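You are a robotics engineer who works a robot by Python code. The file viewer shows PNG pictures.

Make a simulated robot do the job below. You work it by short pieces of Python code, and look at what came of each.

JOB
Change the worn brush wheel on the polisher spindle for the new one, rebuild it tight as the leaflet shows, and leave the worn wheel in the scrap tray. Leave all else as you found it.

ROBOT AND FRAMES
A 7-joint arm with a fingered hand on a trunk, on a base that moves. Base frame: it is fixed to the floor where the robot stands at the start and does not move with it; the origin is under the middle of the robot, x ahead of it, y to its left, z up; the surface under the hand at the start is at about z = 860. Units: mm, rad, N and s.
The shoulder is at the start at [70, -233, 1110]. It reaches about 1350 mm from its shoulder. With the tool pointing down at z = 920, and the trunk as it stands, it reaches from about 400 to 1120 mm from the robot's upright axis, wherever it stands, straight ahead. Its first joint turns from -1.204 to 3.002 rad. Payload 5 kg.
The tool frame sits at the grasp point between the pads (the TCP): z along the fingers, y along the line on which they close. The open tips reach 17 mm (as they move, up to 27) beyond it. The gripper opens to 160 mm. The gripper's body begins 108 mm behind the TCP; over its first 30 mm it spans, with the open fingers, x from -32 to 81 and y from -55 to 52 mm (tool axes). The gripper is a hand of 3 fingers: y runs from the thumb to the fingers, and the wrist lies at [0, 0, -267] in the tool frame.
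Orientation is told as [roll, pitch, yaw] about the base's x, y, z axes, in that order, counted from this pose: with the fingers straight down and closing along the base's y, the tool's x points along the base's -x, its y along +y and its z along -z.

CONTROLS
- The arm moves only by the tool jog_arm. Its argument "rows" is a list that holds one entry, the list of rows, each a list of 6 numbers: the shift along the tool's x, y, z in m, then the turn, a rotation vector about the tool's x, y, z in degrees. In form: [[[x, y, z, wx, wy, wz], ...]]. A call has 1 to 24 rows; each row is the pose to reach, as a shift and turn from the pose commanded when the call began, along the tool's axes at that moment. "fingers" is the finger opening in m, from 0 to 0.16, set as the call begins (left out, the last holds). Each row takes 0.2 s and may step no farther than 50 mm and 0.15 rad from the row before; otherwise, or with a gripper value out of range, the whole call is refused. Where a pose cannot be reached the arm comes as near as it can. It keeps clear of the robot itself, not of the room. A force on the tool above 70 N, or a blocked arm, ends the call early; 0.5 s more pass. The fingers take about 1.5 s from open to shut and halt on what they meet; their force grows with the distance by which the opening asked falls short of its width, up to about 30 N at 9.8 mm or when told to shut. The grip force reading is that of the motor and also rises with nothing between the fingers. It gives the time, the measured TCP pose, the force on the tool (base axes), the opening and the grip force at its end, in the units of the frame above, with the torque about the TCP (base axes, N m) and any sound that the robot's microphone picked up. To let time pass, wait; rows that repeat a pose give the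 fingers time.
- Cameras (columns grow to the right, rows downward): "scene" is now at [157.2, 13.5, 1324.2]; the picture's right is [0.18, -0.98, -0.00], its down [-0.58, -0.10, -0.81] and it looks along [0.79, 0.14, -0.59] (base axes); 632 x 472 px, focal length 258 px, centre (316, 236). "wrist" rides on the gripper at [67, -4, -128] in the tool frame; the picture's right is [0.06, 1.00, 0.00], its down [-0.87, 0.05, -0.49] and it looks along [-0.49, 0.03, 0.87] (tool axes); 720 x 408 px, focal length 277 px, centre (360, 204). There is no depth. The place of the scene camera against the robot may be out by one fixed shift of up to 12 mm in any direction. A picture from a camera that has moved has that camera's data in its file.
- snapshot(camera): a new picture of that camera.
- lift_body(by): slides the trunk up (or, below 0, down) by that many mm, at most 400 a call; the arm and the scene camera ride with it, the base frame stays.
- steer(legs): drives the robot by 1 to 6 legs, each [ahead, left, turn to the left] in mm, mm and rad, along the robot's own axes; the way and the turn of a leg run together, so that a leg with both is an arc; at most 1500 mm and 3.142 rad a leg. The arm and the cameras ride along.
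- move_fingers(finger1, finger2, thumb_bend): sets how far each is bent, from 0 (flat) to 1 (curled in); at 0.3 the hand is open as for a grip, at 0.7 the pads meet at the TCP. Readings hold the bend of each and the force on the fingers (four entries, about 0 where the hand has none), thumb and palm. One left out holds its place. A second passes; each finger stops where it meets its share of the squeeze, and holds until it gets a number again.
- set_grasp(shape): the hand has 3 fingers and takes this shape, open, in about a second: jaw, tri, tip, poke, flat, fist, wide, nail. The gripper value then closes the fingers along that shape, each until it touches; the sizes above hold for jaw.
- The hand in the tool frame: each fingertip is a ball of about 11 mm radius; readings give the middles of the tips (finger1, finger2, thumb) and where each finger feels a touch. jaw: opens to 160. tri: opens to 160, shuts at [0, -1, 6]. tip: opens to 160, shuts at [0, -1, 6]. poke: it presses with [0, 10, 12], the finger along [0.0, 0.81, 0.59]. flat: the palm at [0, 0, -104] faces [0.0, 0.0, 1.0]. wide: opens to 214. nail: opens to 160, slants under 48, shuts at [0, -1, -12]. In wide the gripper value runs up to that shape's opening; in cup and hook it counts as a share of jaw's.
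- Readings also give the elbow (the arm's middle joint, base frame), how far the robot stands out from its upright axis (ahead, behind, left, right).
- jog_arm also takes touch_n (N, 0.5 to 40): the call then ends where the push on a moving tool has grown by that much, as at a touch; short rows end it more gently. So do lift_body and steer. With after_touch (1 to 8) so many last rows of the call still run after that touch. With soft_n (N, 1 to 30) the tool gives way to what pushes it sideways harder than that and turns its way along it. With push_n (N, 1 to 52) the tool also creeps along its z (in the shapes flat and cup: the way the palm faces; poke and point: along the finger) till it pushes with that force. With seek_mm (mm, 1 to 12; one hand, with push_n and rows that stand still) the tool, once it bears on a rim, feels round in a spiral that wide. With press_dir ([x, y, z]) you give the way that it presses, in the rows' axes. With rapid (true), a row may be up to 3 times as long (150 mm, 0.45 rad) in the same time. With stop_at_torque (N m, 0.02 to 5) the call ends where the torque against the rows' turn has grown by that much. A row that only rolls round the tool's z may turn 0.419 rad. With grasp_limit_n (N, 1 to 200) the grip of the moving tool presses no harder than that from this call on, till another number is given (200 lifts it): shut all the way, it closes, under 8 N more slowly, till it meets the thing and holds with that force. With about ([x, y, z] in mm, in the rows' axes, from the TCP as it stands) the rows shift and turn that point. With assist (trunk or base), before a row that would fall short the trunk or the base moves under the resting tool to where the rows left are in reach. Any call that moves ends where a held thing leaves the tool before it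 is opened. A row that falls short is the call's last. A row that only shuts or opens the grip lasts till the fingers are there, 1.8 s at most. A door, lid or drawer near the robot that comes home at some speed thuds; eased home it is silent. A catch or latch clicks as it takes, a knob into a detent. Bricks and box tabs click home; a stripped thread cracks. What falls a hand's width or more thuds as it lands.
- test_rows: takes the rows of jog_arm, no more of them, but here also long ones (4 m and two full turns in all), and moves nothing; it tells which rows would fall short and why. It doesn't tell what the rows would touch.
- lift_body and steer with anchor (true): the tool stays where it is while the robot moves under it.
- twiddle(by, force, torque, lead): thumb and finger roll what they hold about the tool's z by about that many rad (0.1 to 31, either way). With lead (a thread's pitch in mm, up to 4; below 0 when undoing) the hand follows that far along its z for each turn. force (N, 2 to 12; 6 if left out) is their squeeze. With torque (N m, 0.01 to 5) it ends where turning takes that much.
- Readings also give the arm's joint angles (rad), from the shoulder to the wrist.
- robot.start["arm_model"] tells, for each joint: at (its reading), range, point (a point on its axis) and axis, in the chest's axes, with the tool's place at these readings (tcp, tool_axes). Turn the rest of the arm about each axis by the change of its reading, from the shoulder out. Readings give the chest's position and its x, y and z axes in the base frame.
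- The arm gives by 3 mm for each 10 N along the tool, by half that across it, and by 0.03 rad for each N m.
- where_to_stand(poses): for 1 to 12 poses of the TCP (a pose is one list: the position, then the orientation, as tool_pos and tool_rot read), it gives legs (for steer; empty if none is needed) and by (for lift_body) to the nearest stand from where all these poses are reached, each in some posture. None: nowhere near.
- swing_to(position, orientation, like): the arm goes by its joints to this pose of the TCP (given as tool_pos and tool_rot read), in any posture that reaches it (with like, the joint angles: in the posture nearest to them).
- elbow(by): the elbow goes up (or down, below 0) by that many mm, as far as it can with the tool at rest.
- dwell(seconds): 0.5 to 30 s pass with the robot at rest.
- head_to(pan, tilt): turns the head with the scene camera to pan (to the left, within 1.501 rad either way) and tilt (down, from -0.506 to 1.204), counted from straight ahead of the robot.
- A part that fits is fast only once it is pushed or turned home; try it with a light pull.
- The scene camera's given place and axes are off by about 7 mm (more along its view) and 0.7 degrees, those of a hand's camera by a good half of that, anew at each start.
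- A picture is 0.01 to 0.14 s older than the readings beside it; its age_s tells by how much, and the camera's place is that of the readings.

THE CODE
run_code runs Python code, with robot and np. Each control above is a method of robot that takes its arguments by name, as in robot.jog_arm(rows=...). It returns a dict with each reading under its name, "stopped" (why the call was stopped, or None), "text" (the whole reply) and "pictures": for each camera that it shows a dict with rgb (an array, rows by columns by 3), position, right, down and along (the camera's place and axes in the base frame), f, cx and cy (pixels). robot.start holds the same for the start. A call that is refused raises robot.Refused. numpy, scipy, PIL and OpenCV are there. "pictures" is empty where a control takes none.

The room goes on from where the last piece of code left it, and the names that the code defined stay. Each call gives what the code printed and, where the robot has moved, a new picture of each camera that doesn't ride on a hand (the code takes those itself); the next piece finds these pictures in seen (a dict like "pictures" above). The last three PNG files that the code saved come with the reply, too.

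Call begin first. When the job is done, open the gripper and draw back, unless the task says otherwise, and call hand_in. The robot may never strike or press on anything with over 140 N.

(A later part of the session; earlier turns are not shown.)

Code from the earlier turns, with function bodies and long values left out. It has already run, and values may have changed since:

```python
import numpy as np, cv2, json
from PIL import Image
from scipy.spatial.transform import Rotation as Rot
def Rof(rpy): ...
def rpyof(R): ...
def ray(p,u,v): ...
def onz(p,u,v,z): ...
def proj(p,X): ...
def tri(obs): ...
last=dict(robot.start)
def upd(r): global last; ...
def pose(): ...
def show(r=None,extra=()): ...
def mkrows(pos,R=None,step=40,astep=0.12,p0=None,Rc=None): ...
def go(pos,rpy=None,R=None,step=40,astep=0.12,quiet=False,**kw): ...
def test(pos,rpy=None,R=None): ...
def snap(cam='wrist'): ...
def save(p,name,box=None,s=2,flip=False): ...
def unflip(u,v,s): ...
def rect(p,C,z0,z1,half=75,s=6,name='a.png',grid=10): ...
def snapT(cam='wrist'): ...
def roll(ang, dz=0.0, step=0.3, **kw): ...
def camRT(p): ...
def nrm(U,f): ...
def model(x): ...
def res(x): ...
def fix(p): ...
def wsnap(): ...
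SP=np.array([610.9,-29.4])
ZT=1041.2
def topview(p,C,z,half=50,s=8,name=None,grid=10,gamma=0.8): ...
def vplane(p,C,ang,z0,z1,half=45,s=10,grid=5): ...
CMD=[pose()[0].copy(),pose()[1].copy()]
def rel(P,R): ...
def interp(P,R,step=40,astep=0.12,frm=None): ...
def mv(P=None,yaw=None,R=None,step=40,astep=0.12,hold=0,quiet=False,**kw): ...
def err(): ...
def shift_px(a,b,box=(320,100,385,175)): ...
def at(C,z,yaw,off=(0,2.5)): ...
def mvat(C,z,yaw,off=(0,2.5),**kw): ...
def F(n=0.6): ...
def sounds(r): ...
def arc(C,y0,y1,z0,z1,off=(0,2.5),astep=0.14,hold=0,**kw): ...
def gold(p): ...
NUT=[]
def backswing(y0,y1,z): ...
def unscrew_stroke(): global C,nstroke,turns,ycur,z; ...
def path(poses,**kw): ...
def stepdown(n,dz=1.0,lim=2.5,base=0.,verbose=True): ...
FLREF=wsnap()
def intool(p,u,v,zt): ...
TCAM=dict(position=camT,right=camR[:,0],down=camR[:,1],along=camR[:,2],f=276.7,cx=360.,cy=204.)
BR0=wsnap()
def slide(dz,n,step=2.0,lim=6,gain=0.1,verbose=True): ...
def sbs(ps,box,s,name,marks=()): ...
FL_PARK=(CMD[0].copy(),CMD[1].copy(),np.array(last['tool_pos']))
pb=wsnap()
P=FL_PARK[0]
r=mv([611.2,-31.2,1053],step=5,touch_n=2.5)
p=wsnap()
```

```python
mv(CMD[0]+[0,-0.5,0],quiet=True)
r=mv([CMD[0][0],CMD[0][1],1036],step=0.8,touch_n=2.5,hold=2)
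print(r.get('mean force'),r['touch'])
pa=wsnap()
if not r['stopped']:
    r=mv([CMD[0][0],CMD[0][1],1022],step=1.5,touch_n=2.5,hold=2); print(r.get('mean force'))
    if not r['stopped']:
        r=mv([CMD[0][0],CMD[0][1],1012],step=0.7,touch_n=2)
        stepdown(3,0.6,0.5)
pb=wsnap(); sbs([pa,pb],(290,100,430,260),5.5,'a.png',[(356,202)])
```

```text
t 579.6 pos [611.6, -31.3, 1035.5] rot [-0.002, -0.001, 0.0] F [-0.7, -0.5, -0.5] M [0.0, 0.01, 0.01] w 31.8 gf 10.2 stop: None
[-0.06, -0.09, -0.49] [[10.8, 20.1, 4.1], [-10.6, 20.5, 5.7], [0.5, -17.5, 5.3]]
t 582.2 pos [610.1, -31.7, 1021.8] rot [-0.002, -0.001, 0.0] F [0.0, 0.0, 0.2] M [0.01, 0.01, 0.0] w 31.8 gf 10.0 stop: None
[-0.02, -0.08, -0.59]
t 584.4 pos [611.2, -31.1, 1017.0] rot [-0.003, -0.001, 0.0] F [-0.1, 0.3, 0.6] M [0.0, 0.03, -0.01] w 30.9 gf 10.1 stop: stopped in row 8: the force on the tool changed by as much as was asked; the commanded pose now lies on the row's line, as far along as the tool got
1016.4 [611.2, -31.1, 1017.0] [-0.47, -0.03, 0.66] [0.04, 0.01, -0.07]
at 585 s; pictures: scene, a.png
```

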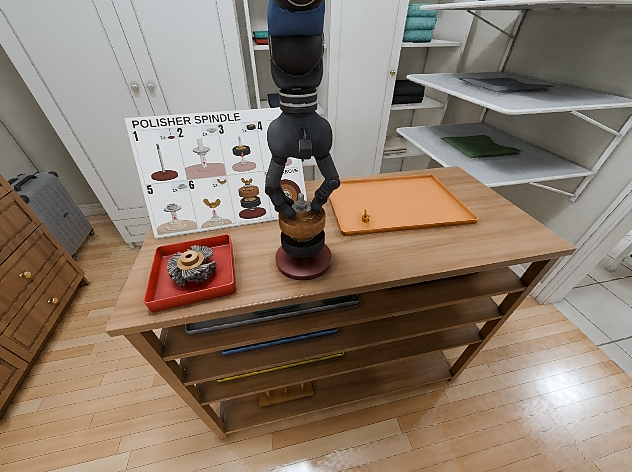

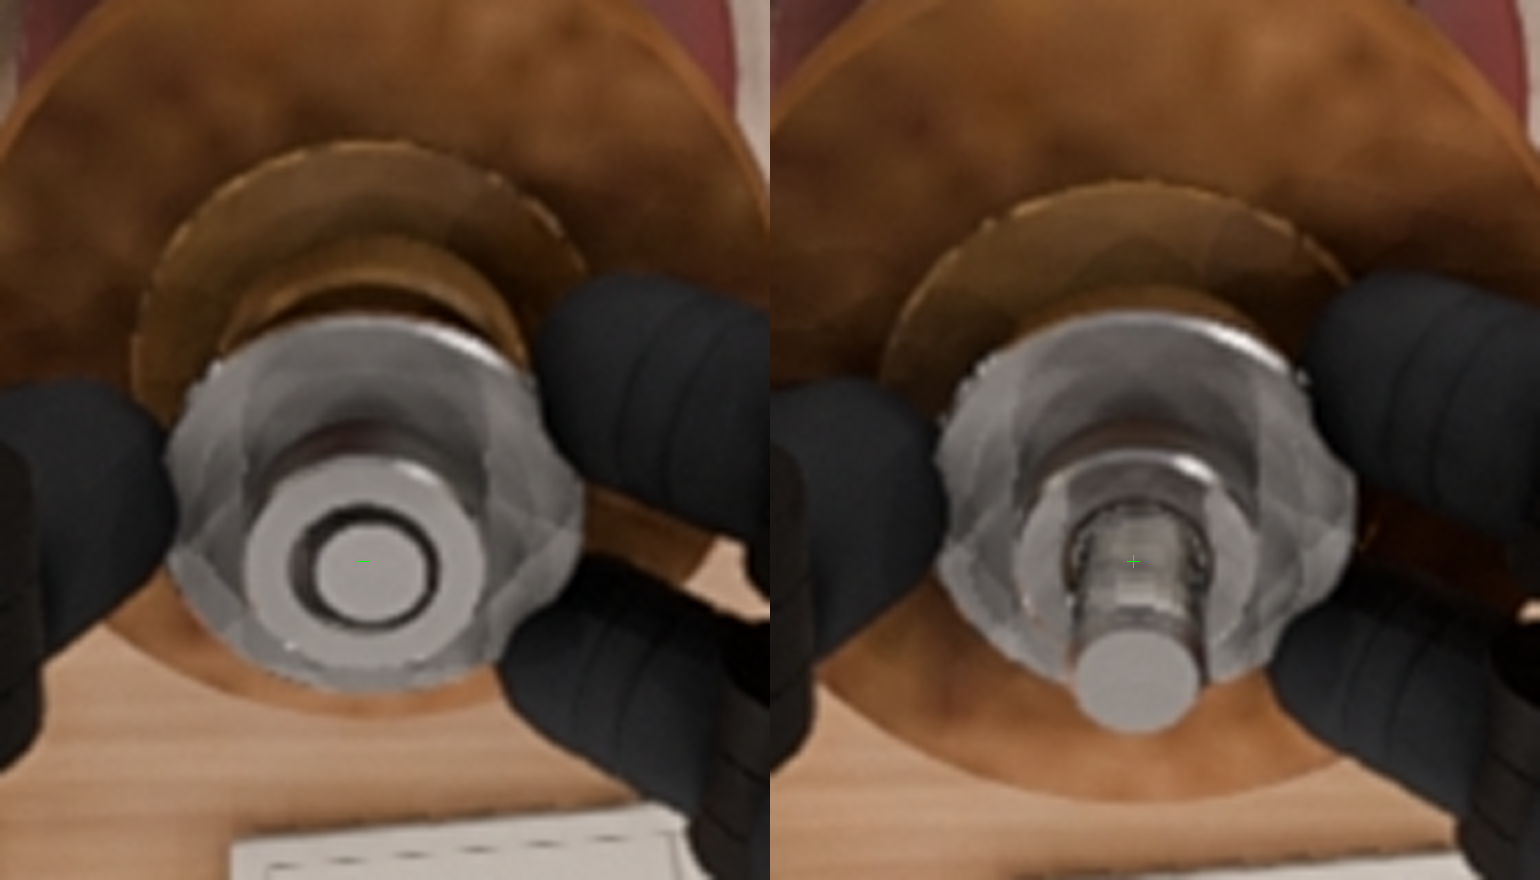

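```python
mv(CMD[0]+[0,0,0.6],quiet=True)
r=mv(fingers=0.055,hold=2); print(sounds(r))
r=mv([CMD[0][0],CMD[0][1],1100],step=15)
FLDONE=wsnap()
mv([750,-218,1100],step=40,quiet=True)
upd(robot.set_grasp(shape='nail'))
r=mv([750,-218,930],step=30,fingers=0.034)
p=wsnap()
Image.fromarray(np.hstack([topview(p,(750,-216),876.5,40,s=9),topview(p,(750,-216),890,40,s=9)])).save('a.png')
```

```text
t 586.9 pos [611.3, -31.1, 1016.7] rot [-0.002, -0.001, 0.0] F [0.2, 0.2, -0.3] M [-0.02, 0.04, 0.03] w 55.6 gf 0.1 stop: None
[]
t 588.5 pos [611.3, -31.5, 1100.3] rot [-0.002, -0.003, 0.0] F [-1.1, 0.5, 1.3] M [-0.02, 0.03, -0.03] w 55.5 gf 0.1 stop: None
t 592.9 pos [748.8, -219.6, 931.9] rot [-0.003, -0.001, 0.0] F [0.6, -0.6, -0.2] M [0.01, -0.02, 0.01] w 66.5 gf 0.1 stop: None
at 593 s; pictures: scene, a.png
```

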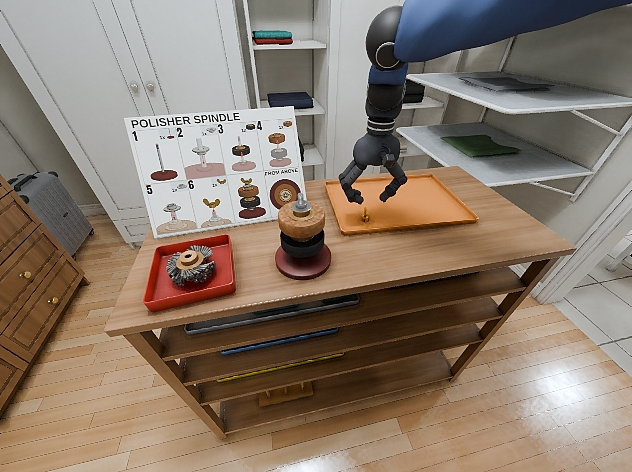

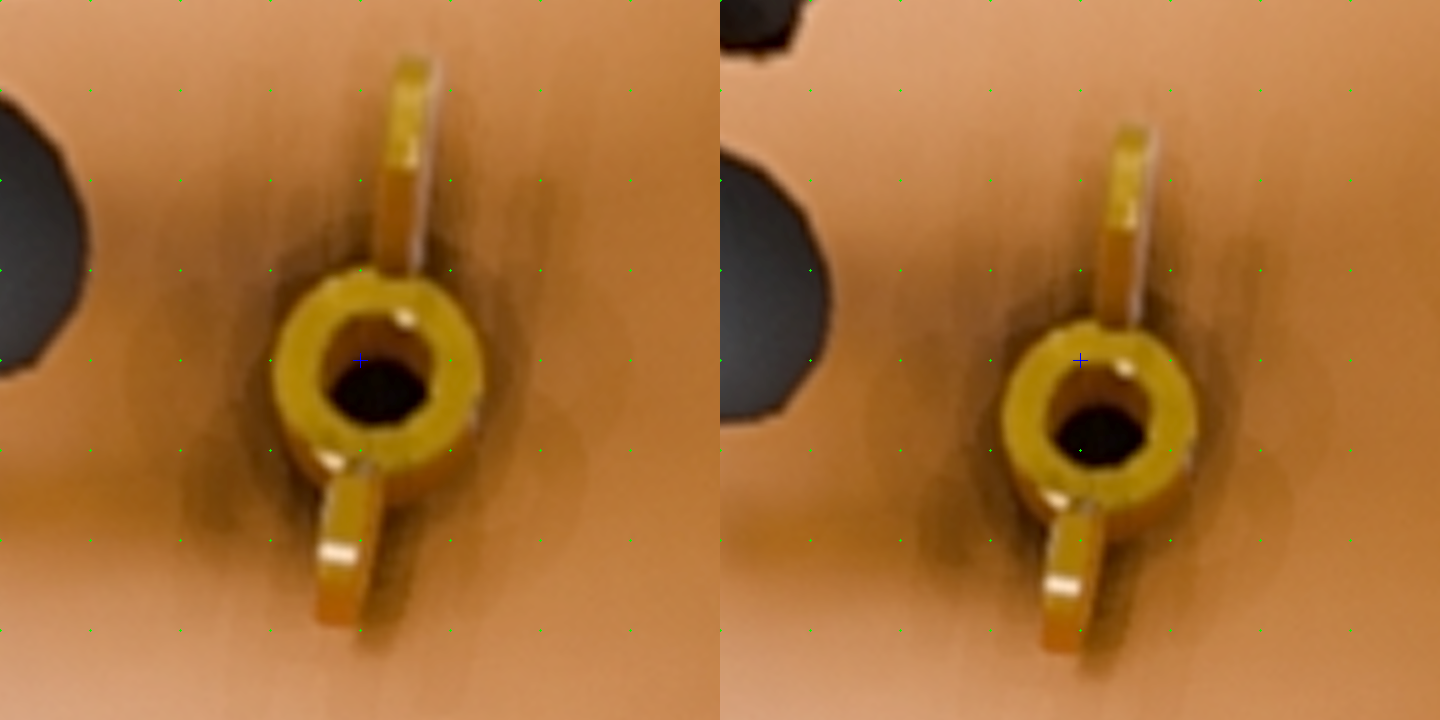

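```python
NP=np.array([749.0,-217.3]); YN=-0.14
r=mvat(NP,900,YN,step=10,fingers=0.034,hold=4)
r=mvat(NP,872,YN,step=3,touch_n=2.5)
r=mvat(NP,858,YN,step=0.8,touch_n=2)
print(r.get('touch'),r['finger forces'],r['fingertips'])
p=wsnap(); save(p,'a.png',box=(240,120,480,320),s=4.5)
for zz in (876.5,880): topview(p,NP,zz,40,s=9,name='b.png' if zz<878 else 'c.png')
```

```text
t 595.4 pos [749.0, -221.9, 900.4] rot [0.0, 0.002, -0.142] F [0.1, -0.3, -0.3] M [0.03, 0.03, -0.02] w 35.0 gf 0.0 stop: None
t 597.8 pos [746.8, -219.5, 872.5] rot [0.0, 0.002, -0.142] F [0.0, 0.7, 0.4] M [-0.01, -0.03, -0.03] w 35.0 gf 0.1 stop: None
t 601.5 pos [749.2, -219.1, 863.7] rot [0.0, 0.002, -0.142] F [-0.3, 0.3, 1.0] M [0.01, -0.05, 0.01] w 35.1 gf 0.1 stop: stopped in row 16: the force on the tool changed by as much as was asked; the commanded pose now lies on the row's line, as far along as the tool got
[[14.5, 20.8, -1.0], [-15.6, 20.9, -0.5], None] [0.3, 0.7, 0.0, 0.1, 0.0, 0.0] [[15.1, 26.9, -10.7], [-15.3, 27.7, -10.5], [-0.7, -28.7, -12.1]]
at 601 s; pictures: scene, a.png, b.png, c.png
```

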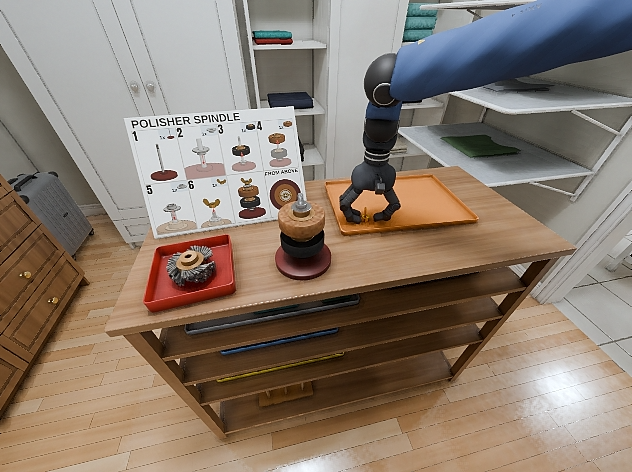

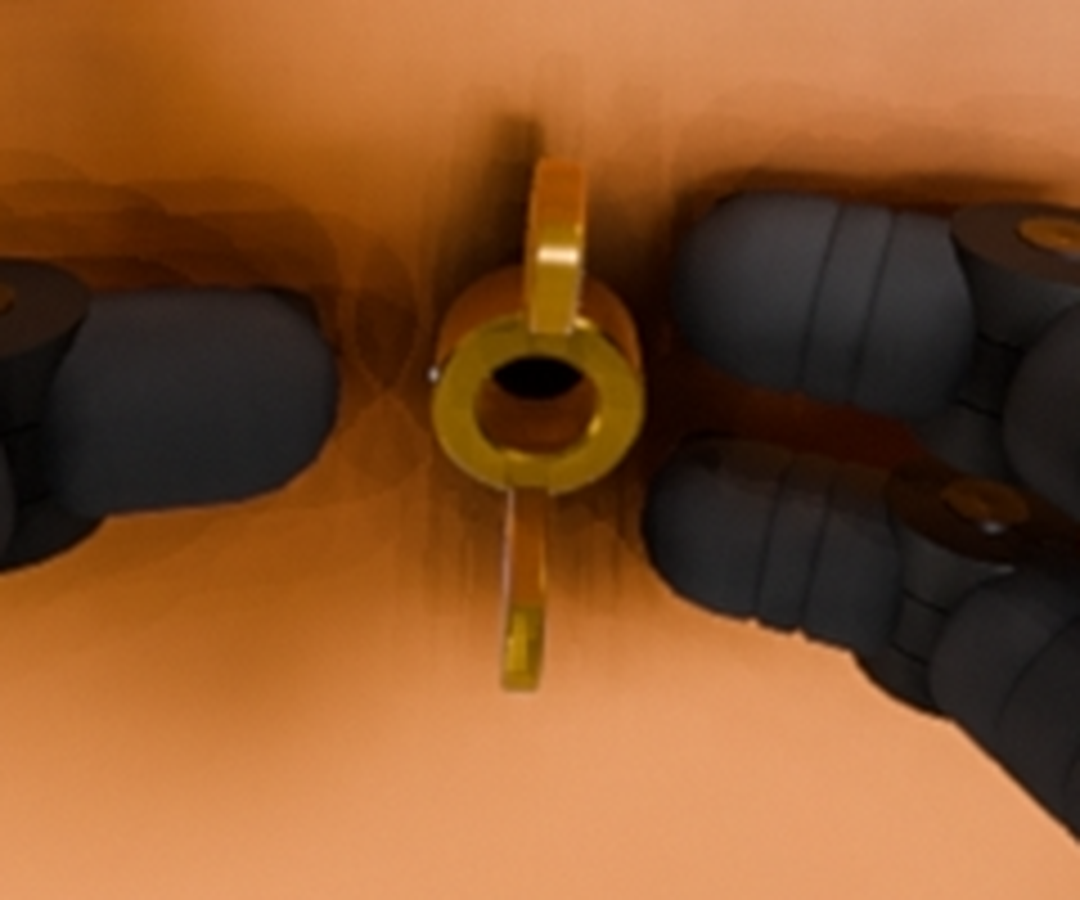

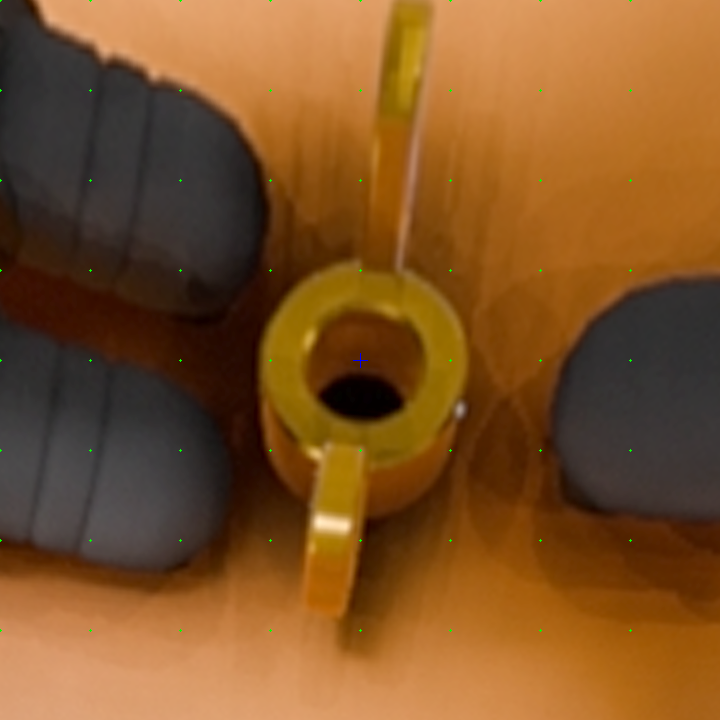

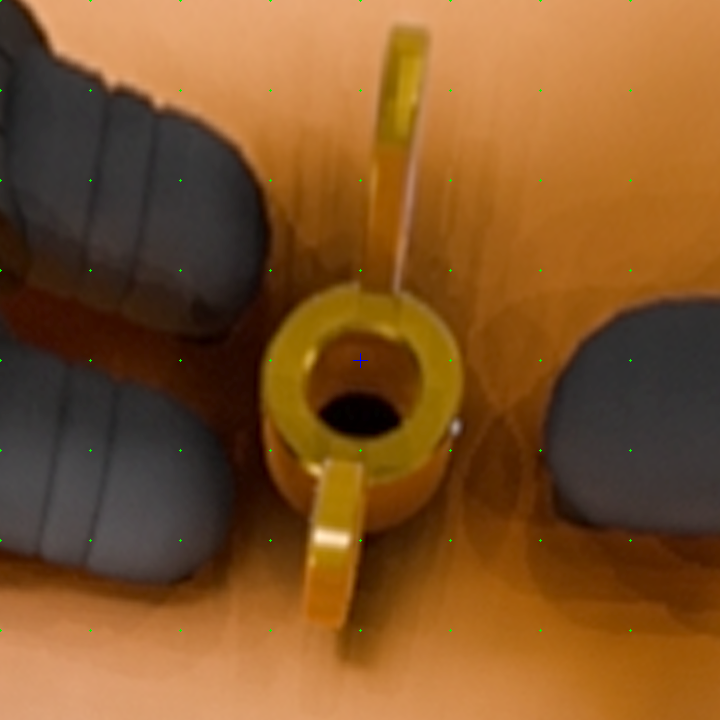

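```python
r=mv(fingers=0.0,grasp_limit_n=7,hold=3)
print(r.get('touch'),r['finger forces'],r['fingertips'],r.get('mean force'))
pa=wsnap()
r=mv(CMD[0]+[0,0,5],step=1.2,hold=2,grasp_limit_n=9)
print(r.get('touch'),r['finger forces'],r['fingertips'],r.get('mean force'))
pb=wsnap()
r=upd(robot.dwell(seconds=3)); print(r.get('touch'),r['finger forces'])
pc=wsnap()
sbs([pa,pb,pc],(310,140,410,280),5,'a.png',[(359,210)])
```

```text
t 603.0 pos [749.2, -219.3, 863.2] rot [0.0, 0.002, -0.142] F [0.1, 0.2, 0.9] M [0.0, -0.02, -0.02] w 12.2 gf 5.2 stop: None
[[8.7, 8.1, -9.2], [-8.7, 8.0, -8.7], [-0.3, -9.3, -13.5]] [1.9, 2.0, 0.0, 0.0, 3.9, 0.0] [[15.0, 14.8, -11.5], [-15.2, 15.7, -12.2], [0.2, -19.7, -14.8]] [0.22, 0.08, 0.97]
t 604.5 pos [747.6, -219.9, 867.3] rot [0.0, 0.002, -0.142] F [-0.7, -0.5, -0.8] M [0.01, -0.01, -0.01] w 10.6 gf 9.2 stop: None
[[8.9, 7.8, -7.9], [-9.8, 8.2, -8.5], [0.0, -9.9, -13.0]] [4.0, 4.3, 0.0, 0.1, 8.0, 0.0] [[14.8, 13.7, -11.4], [-15.6, 14.0, -10.8], [0.2, -19.7, -14.8]] [0.37, 0.21, -0.38]
[[8.5, 7.7, -6.6], [-8.2, 7.5, -7.8], [-0.5, -10.3, -13.2]] [3.6, 4.1, 0.0, 0.0, 7.4, 0.1]
at 608 s; pictures: scene, a.png
```

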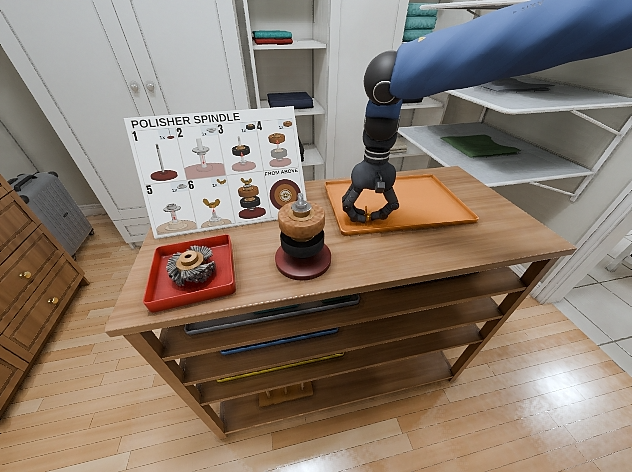

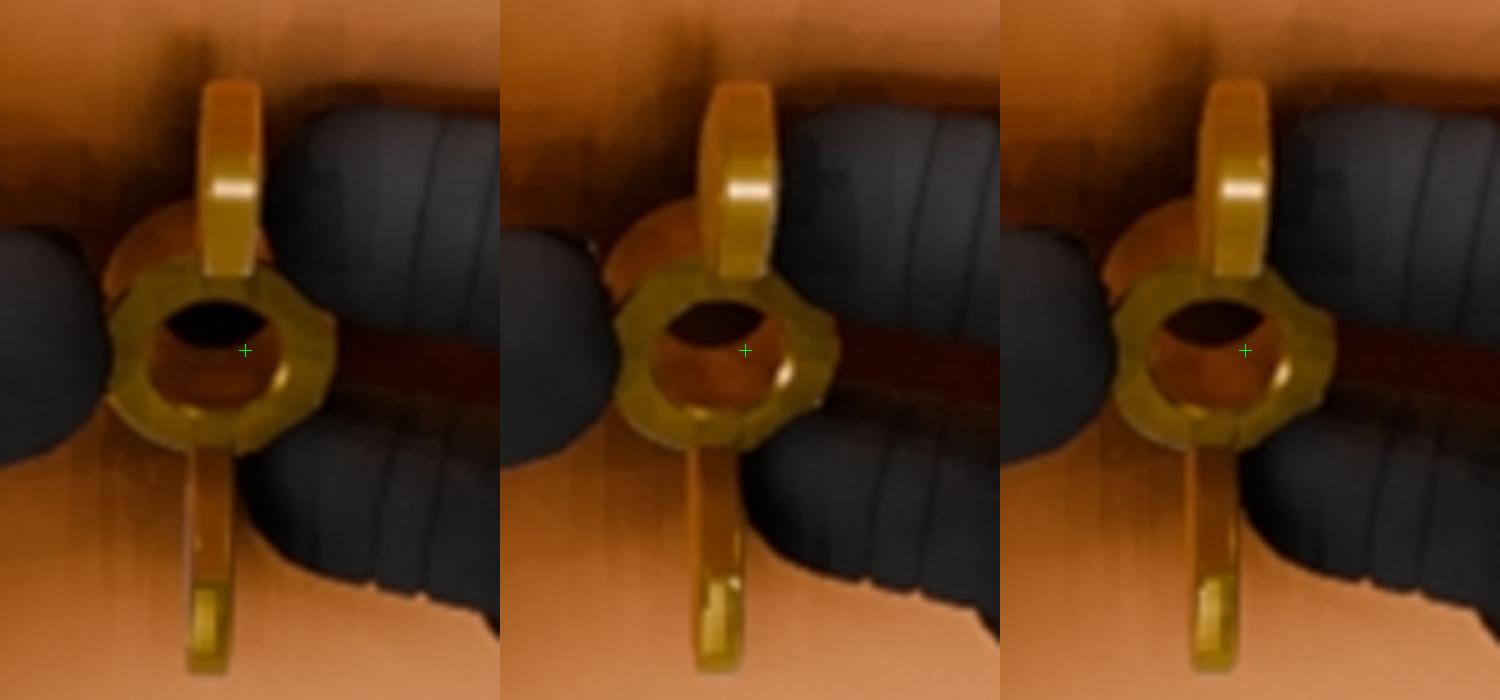

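```python
o_nut=onz(TCAM,353.6,210.8,-13); print(o_nut)
OFF_NUT=(o_nut[0],o_nut[1]-0.4)
mv([CMD[0][0],CMD[0][1],1085],step=15,quiet=True)
SP3=np.array([610.8,-29.7])
P,R=at(SP3,1085,YN,OFF_NUT)
R=Rot.from_rotvec(0.033*np.array([np.cos(YN),np.sin(YN),0])).as_matrix()@R
r=mv(P,R=R,step=20)
r=mv([P[0],P[1],1062],step=5); e1=err()
pa=wsnap()
r=mv([P[0],P[1],1047],step=3,touch_n=2); e2=err()
pb=wsnap(); print(e1.round(1),e2.round(1),r['touch'])
sbs([pa,pb],(300,110,420,280),5.5,'a.png',[proj(pa,[*SP,ZT]),proj(pb,[*SP,ZT])])
```

```text
[  0.05485132   0.57401835 -13.        ]
t 613.8 pos [610.9, -30.2, 1084.1] rot [0.026, 0.002, -0.145] F [-0.4, 0.6, -1.6] M [-0.04, -0.05, 0.0] w 10.5 gf 9.1 stop: None
t 615.2 pos [612.2, -31.0, 1062.0] rot [0.032, 0.003, -0.143] F [-1.1, 1.3, -0.5] M [0.0, -0.02, 0.0] w 10.5 gf 8.9 stop: None
t 616.6 pos [610.3, -30.5, 1045.3] rot [0.034, 0.003, -0.143] F [-1.1, -0.7, -1.1] M [0.01, -0.03, 0.0] w 10.5 gf 8.5 stop: None
[ 1.4 -1.1  0.  -0.6  3.1 -3. ] [-0.5 -0.6 -1.7  1.4  2.8 -3. ] [[8.7, 8.2, -6.1], [-8.7, 7.5, -6.3], [-0.1, -10.4, -12.9]]
at 617 s; pictures: scene, a.png
```

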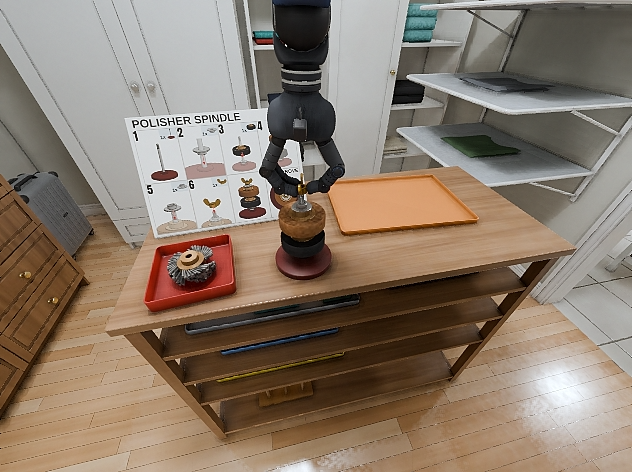

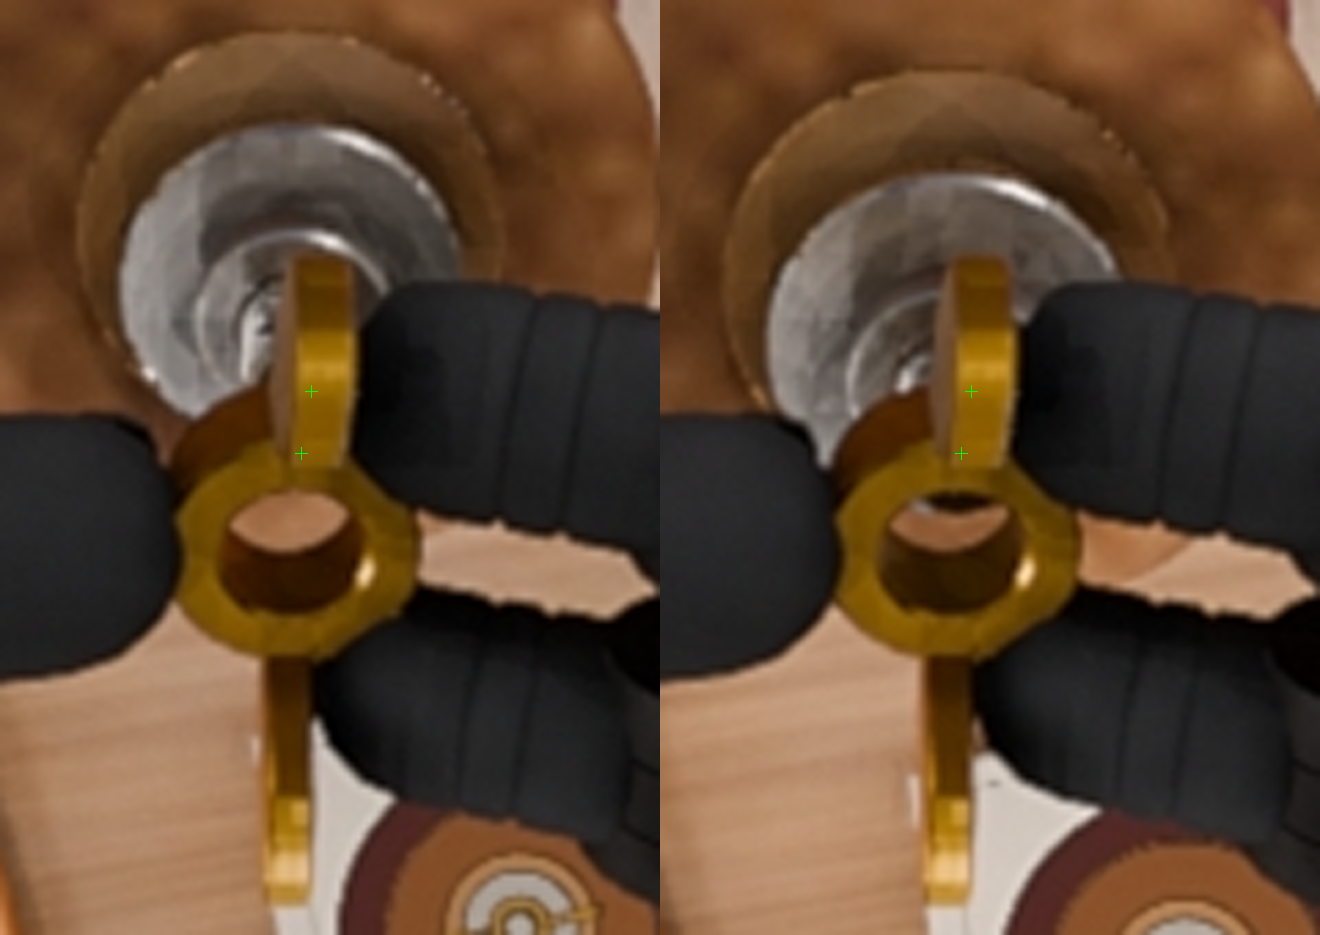

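```python
mv(CMD[0]+[-0.4,0.7,0],quiet=True)
r=mv([CMD[0][0],CMD[0][1],1026],step=0.9,touch_n=1.8,hold=1)
print(r.get('touch'),r['finger forces'])
p=wsnap(); sbs([pb,p],(300,110,420,280),5.5,'a.png')
```

```text
t 620.8 pos [610.2, -28.6, 1035.0] rot [0.034, 0.003, -0.143] F [0.2, -0.8, -0.4] M [-0.01, 0.0, 0.01] w 10.5 gf 9.2 stop: stopped in row 16: the force on the tool changed by as much as was asked; the commanded pose now lies on the row's line, as far along as the tool got
[[8.8, 8.4, -7.2], [-9.2, 7.5, -6.0], [-0.1, -10.1, -13.5]] [4.8, 5.7, 0.1, 0.0, 8.2, 0.0]
at 621 s; pictures: scene, a.png
```

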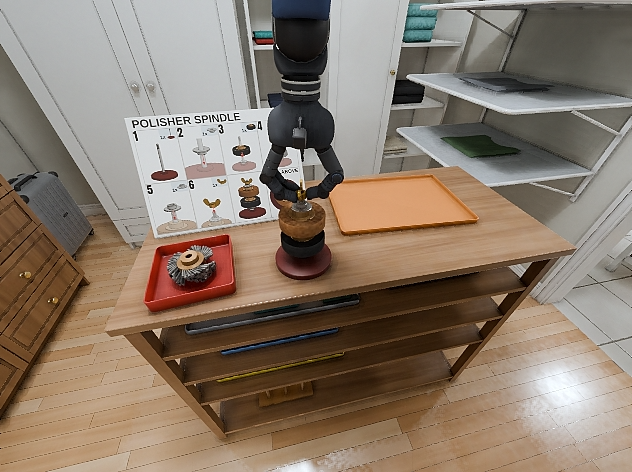

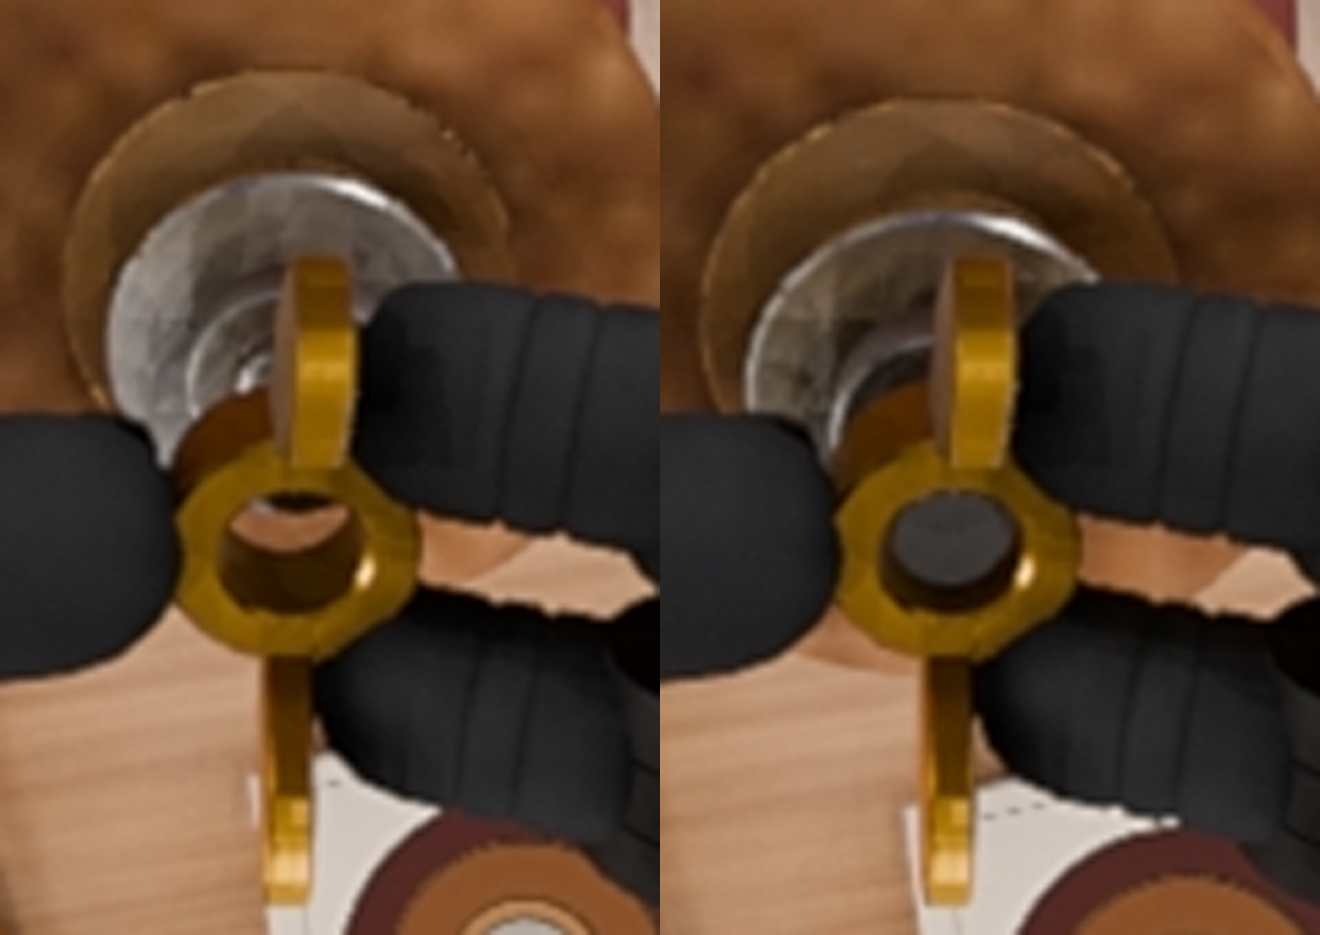

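```python
stepdown(8,0.7,3.0)
print(last.get('touch'),last['finger forces'],sounds(last))
p2=wsnap(); sbs([p,p2],(300,110,420,280),5.5,'a.png')
```

```text
1034.3 [610.5, -28.6, 1034.6] [0.38, -0.44, -0.29] [0.04, 0.0, 0.04]
1033.6 [610.9, -28.1, 1032.2] [0.54, -0.16, -0.35] [0.0, 0.03, 0.01]
1032.9 [610.4, -28.3, 1031.6] [0.24, 0.24, -0.71] [-0.02, 0.04, 0.02]
1032.2 [609.7, -29.5, 1031.2] [0.72, -0.21, -0.53] [0.02, 0.0, 0.02]
1031.5 [609.7, -29.5, 1031.3] [0.79, -0.27, -0.67] [0.01, -0.01, -0.01]
1030.8 [610.6, -29.5, 1029.6] [0.8, -0.78, -0.04] [0.04, -0.01, -0.02]
1030.1 [610.6, -29.5, 1029.6] [1.31, 0.17, 0.33] [0.06, -0.02, 0.02]
1029.4 [610.7, -29.4, 1029.4] [-0.15, 0.4, 2.37] [0.06, 0.04, -0.01]
[[9.5, 6.9, -4.9], [-8.5, 6.6, -4.9], [1.4, -10.4, -12.0]] [6.5, 6.9, 0.0, 0.0, 9.4, 0.1] []
at 627 s; pictures: scene, a.png
```

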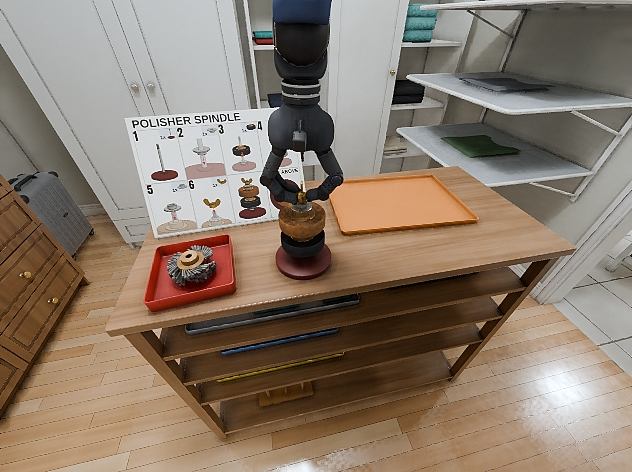

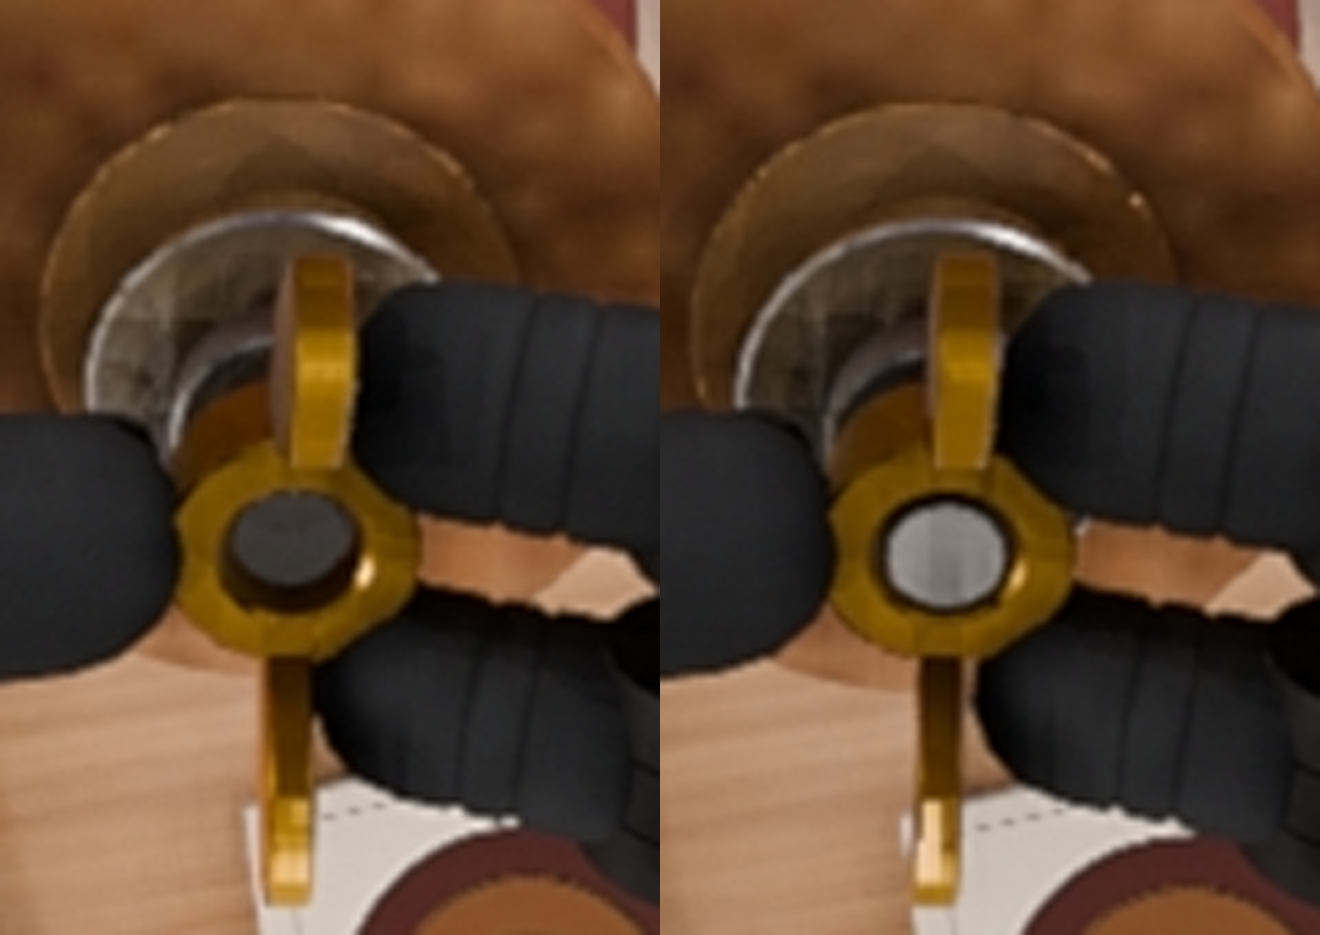

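```python
mv(CMD[0]+[0,0,0.6],quiet=True)
r=mv(fingers=0.034,hold=2); print(sounds(r))
r=mv([CMD[0][0],CMD[0][1],1100],step=12)
upd(robot.set_grasp(shape='jaw'))
C=np.array([610.9,-29.4])
r=mvat(C,1100,0.0,fingers=0.078)
arc(C,0,1.45,1100,1075)
r=mvat(C,1044,1.45,step=8,touch_n=3)
p=wsnap()
Image.fromarray(np.hstack([topview(p,SP,1056,40,s=9)])).save('a.png')
Image.fromarray(np.hstack([vplane(q,SP,3.0,1015,1075,half=40,s=8) for q in (NUT[-1][1],p)])).save('b.png')
```

```text
t 628.7 pos [610.2, -29.4, 1029.1] rot [0.033, 0.002, -0.144] F [0.1, -0.2, -0.6] M [-0.02, 0.02, 0.01] w 32.7 gf 0.0 stop: None
[]
t 630.3 pos [610.7, -29.9, 1099.3] rot [0.033, 0.0, -0.144] F [0.1, -0.5, 0.5] M [0.01, 0.03, -0.02] w 32.7 gf 0.1 stop: None
t 632.1 pos [611.4, -31.5, 1098.9] rot [0.0, 0.001, -0.001] F [0.3, -0.2, 0.1] M [-0.01, -0.01, 0.03] w 123.6 gf 0.0 stop: None
t 636.5 pos [613.3, -29.5, 1042.3] rot [-0.003, -0.003, 1.45] F [-0.7, -1.2, 0.8] M [0.03, 0.0, 0.0] w 77.7 gf 0.1 stop: None
at 637 s; pictures: scene, a.png, b.png
```

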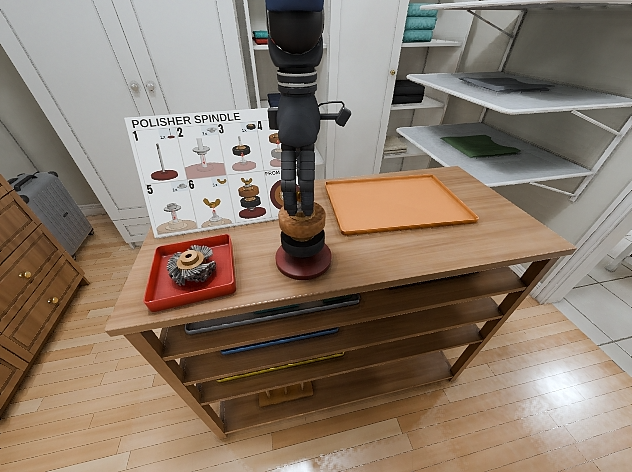

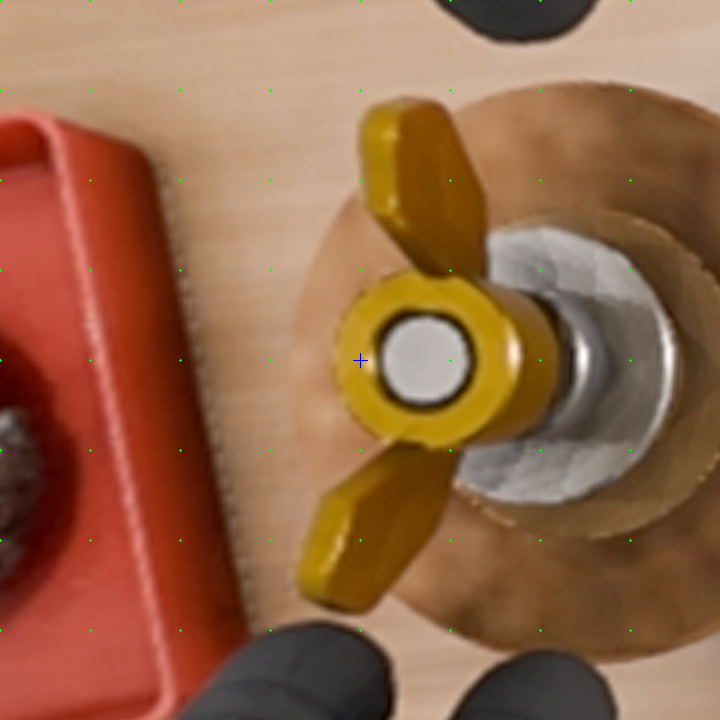

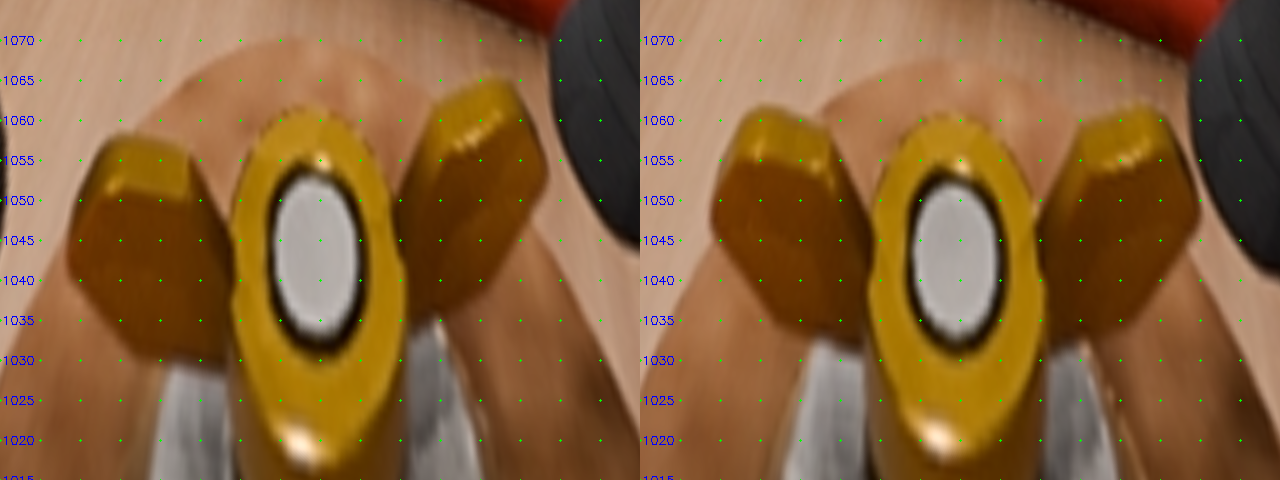

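```python
z=1042.8; YA=3.0; YB=-0.2; ns=0; DOWN=[]
arc(C,1.45,YA,1044,z)
def screw_stroke(bias=0.5,pull=False):
    global z,C,ns
    r=mv(fingers=0.0,grasp_limit_n=12,hold=2,quiet=True); w0=r['grip_width']; t0=r.get('touch')
    if not(8<w0<16.5): print('odd grip',r['text']); return 'odd'
    r=arc(C,YA,YB,z,z-0.75-bias,hold=2,stop_at_torque=0.2); ns+=1
    if r['stopped']: show(r); return 'stop'
    z-=0.75
    f=np.array(r.get('mean force',r['force'])); m=r['moment'][2]
    f2=None
    if pull:
        r2=mvat(C,z+2.0,YB,hold=2,quiet=True); f2=r2.get('mean force')
    print(ns,'z',round(z,1),r['tool_pos'],'w',w0,r['grip_width'],'F',f,'Mz',m,'pull',f2,'C',C.round(1),t0)
    mvat(C,z,YB,quiet=True)
    C=C+np.clip(f[:2]*0.08,-.4,.4)
    mv(fingers=0.078,quiet=True)
    arc(C,YB,1.45,z,z); DOWN.append(wsnap()); arc(C,1.45,YA,z,z)
for k in range(2):
    s=screw_stroke(pull=(k==1))
    if s: print(s); break
Image.fromarray(np.hstack([vplane(q,SP,3.0,1015,1075,half=40,s=6) for q in [p]+DOWN])).save('b.png')
```

```text
1 z 1042.0 [610.7, -31.0, 1040.1] w 10.4 10.4 F [0.15 0.19 0.76] Mz 0.03 pull None C [610.9 -29.4] [[8.8, 10.5, 6.2], [-8.1, 7.4, 7.4], [0.0, -8.4, 5.1]]
2 z 1041.3 [610.4, -31.0, 1037.8] w 13.6 13.0 F [-2.71  1.18  0.01] Mz 0.05 pull [-2.04, 2.26, -5.37] C [610.9 -29.4] [[9.2, 8.7, 6.5], [-9.1, 9.1, 6.8], [-1.4, -10.4, 4.3]]
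at 673 s; pictures: scene, b.png
```

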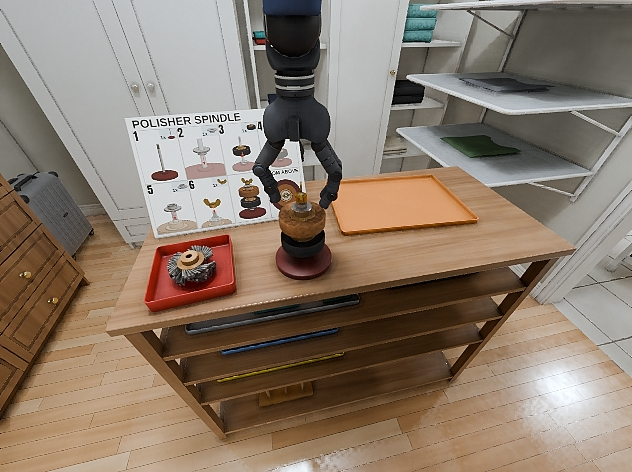

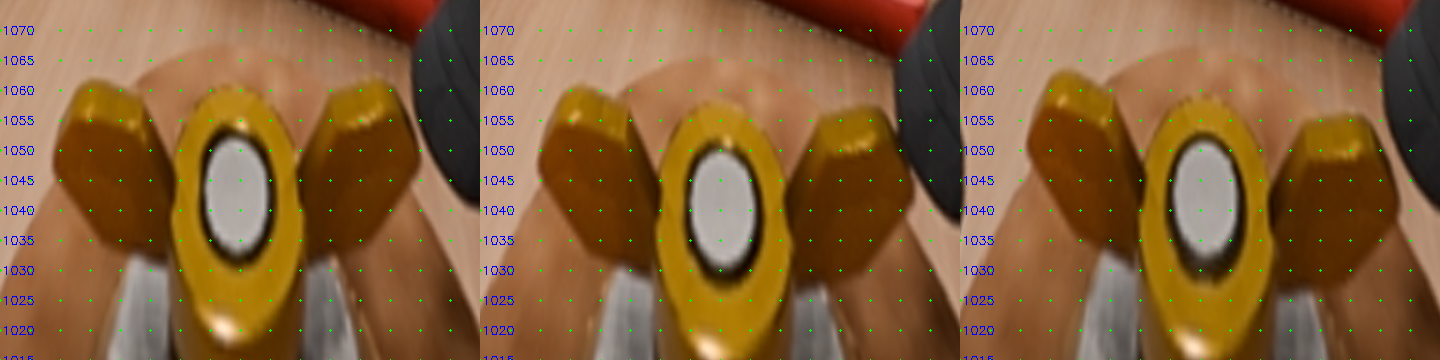

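```python
for k in range(8):
    s=screw_stroke(bias=0.2)
    if s: print(s); break
q=wsnap(); save(q,'a.png',box=(240,100,480,300),s=4)
Image.fromarray(np.hstack([vplane(q,SP,3.0,1010,1075,half=40,s=5) for q in DOWN[-4:]])).save('b.png')
```

```text
3 z 1040.5 [610.2, -30.7, 1039.2] w 11.5 11.1 F [-1.45  0.46  0.17] Mz 0.02 pull None C [610.7 -29.3] [[8.6, 10.4, 5.8], [-10.0, 9.5, 7.1], [-0.8, -8.9, 5.4]]
4 z 1039.8 [610.6, -30.7, 1039.2] w 12.9 12.3 F [-2.96  1.56  0.04] Mz 0.07 pull None C [610.6 -29.3] [[7.9, 9.2, 6.1], [-10.6, 8.8, 6.1], [-1.8, -9.6, 4.5]]
5 z 1039.0 [609.6, -31.3, 1038.8] w 11.8 11.7 F [-2.33 -0.03  0.28] Mz 0.04 pull None C [610.3 -29.1] [[9.0, 10.5, 5.7], [-10.2, 9.2, 5.8], [-0.9, -8.6, 5.0]]
6 z 1038.3 [609.7, -31.0, 1037.5] w 9.1 10.4 F [-1.57 -2.18 -0.11] Mz 0.08 pull None C [610.2 -29.1] [[8.2, 11.0, 5.6], [-11.0, 7.8, 7.5], [-1.6, -7.8, 4.7]]
7 z 1037.5 [610.3, -30.8, 1036.8] w 13.0 12.0 F [-1.87 -0.4   0.35] Mz 0.02 pull None C [610.  -29.3] [[9.3, 9.7, 5.7], [-9.9, 9.4, 6.1], [-1.2, -8.1, 3.5]]
STOP stopped in row 5: the torque grew by the amount asked; the commanded pose is now the measured one
t 764.6 pos [608.9, -31.2, 1035.8] rot [0.0, 0.002, -0.191] F [-1.8, -0.1, 1.4] M [0.0, 0.01, 0.23] w 11.8 gf 12.1 stop: stopped in row 5: the torque grew by the amount asked; the commanded pose is now the measured one
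stop
at 765 s; pictures: scene, a.png, b.png
```

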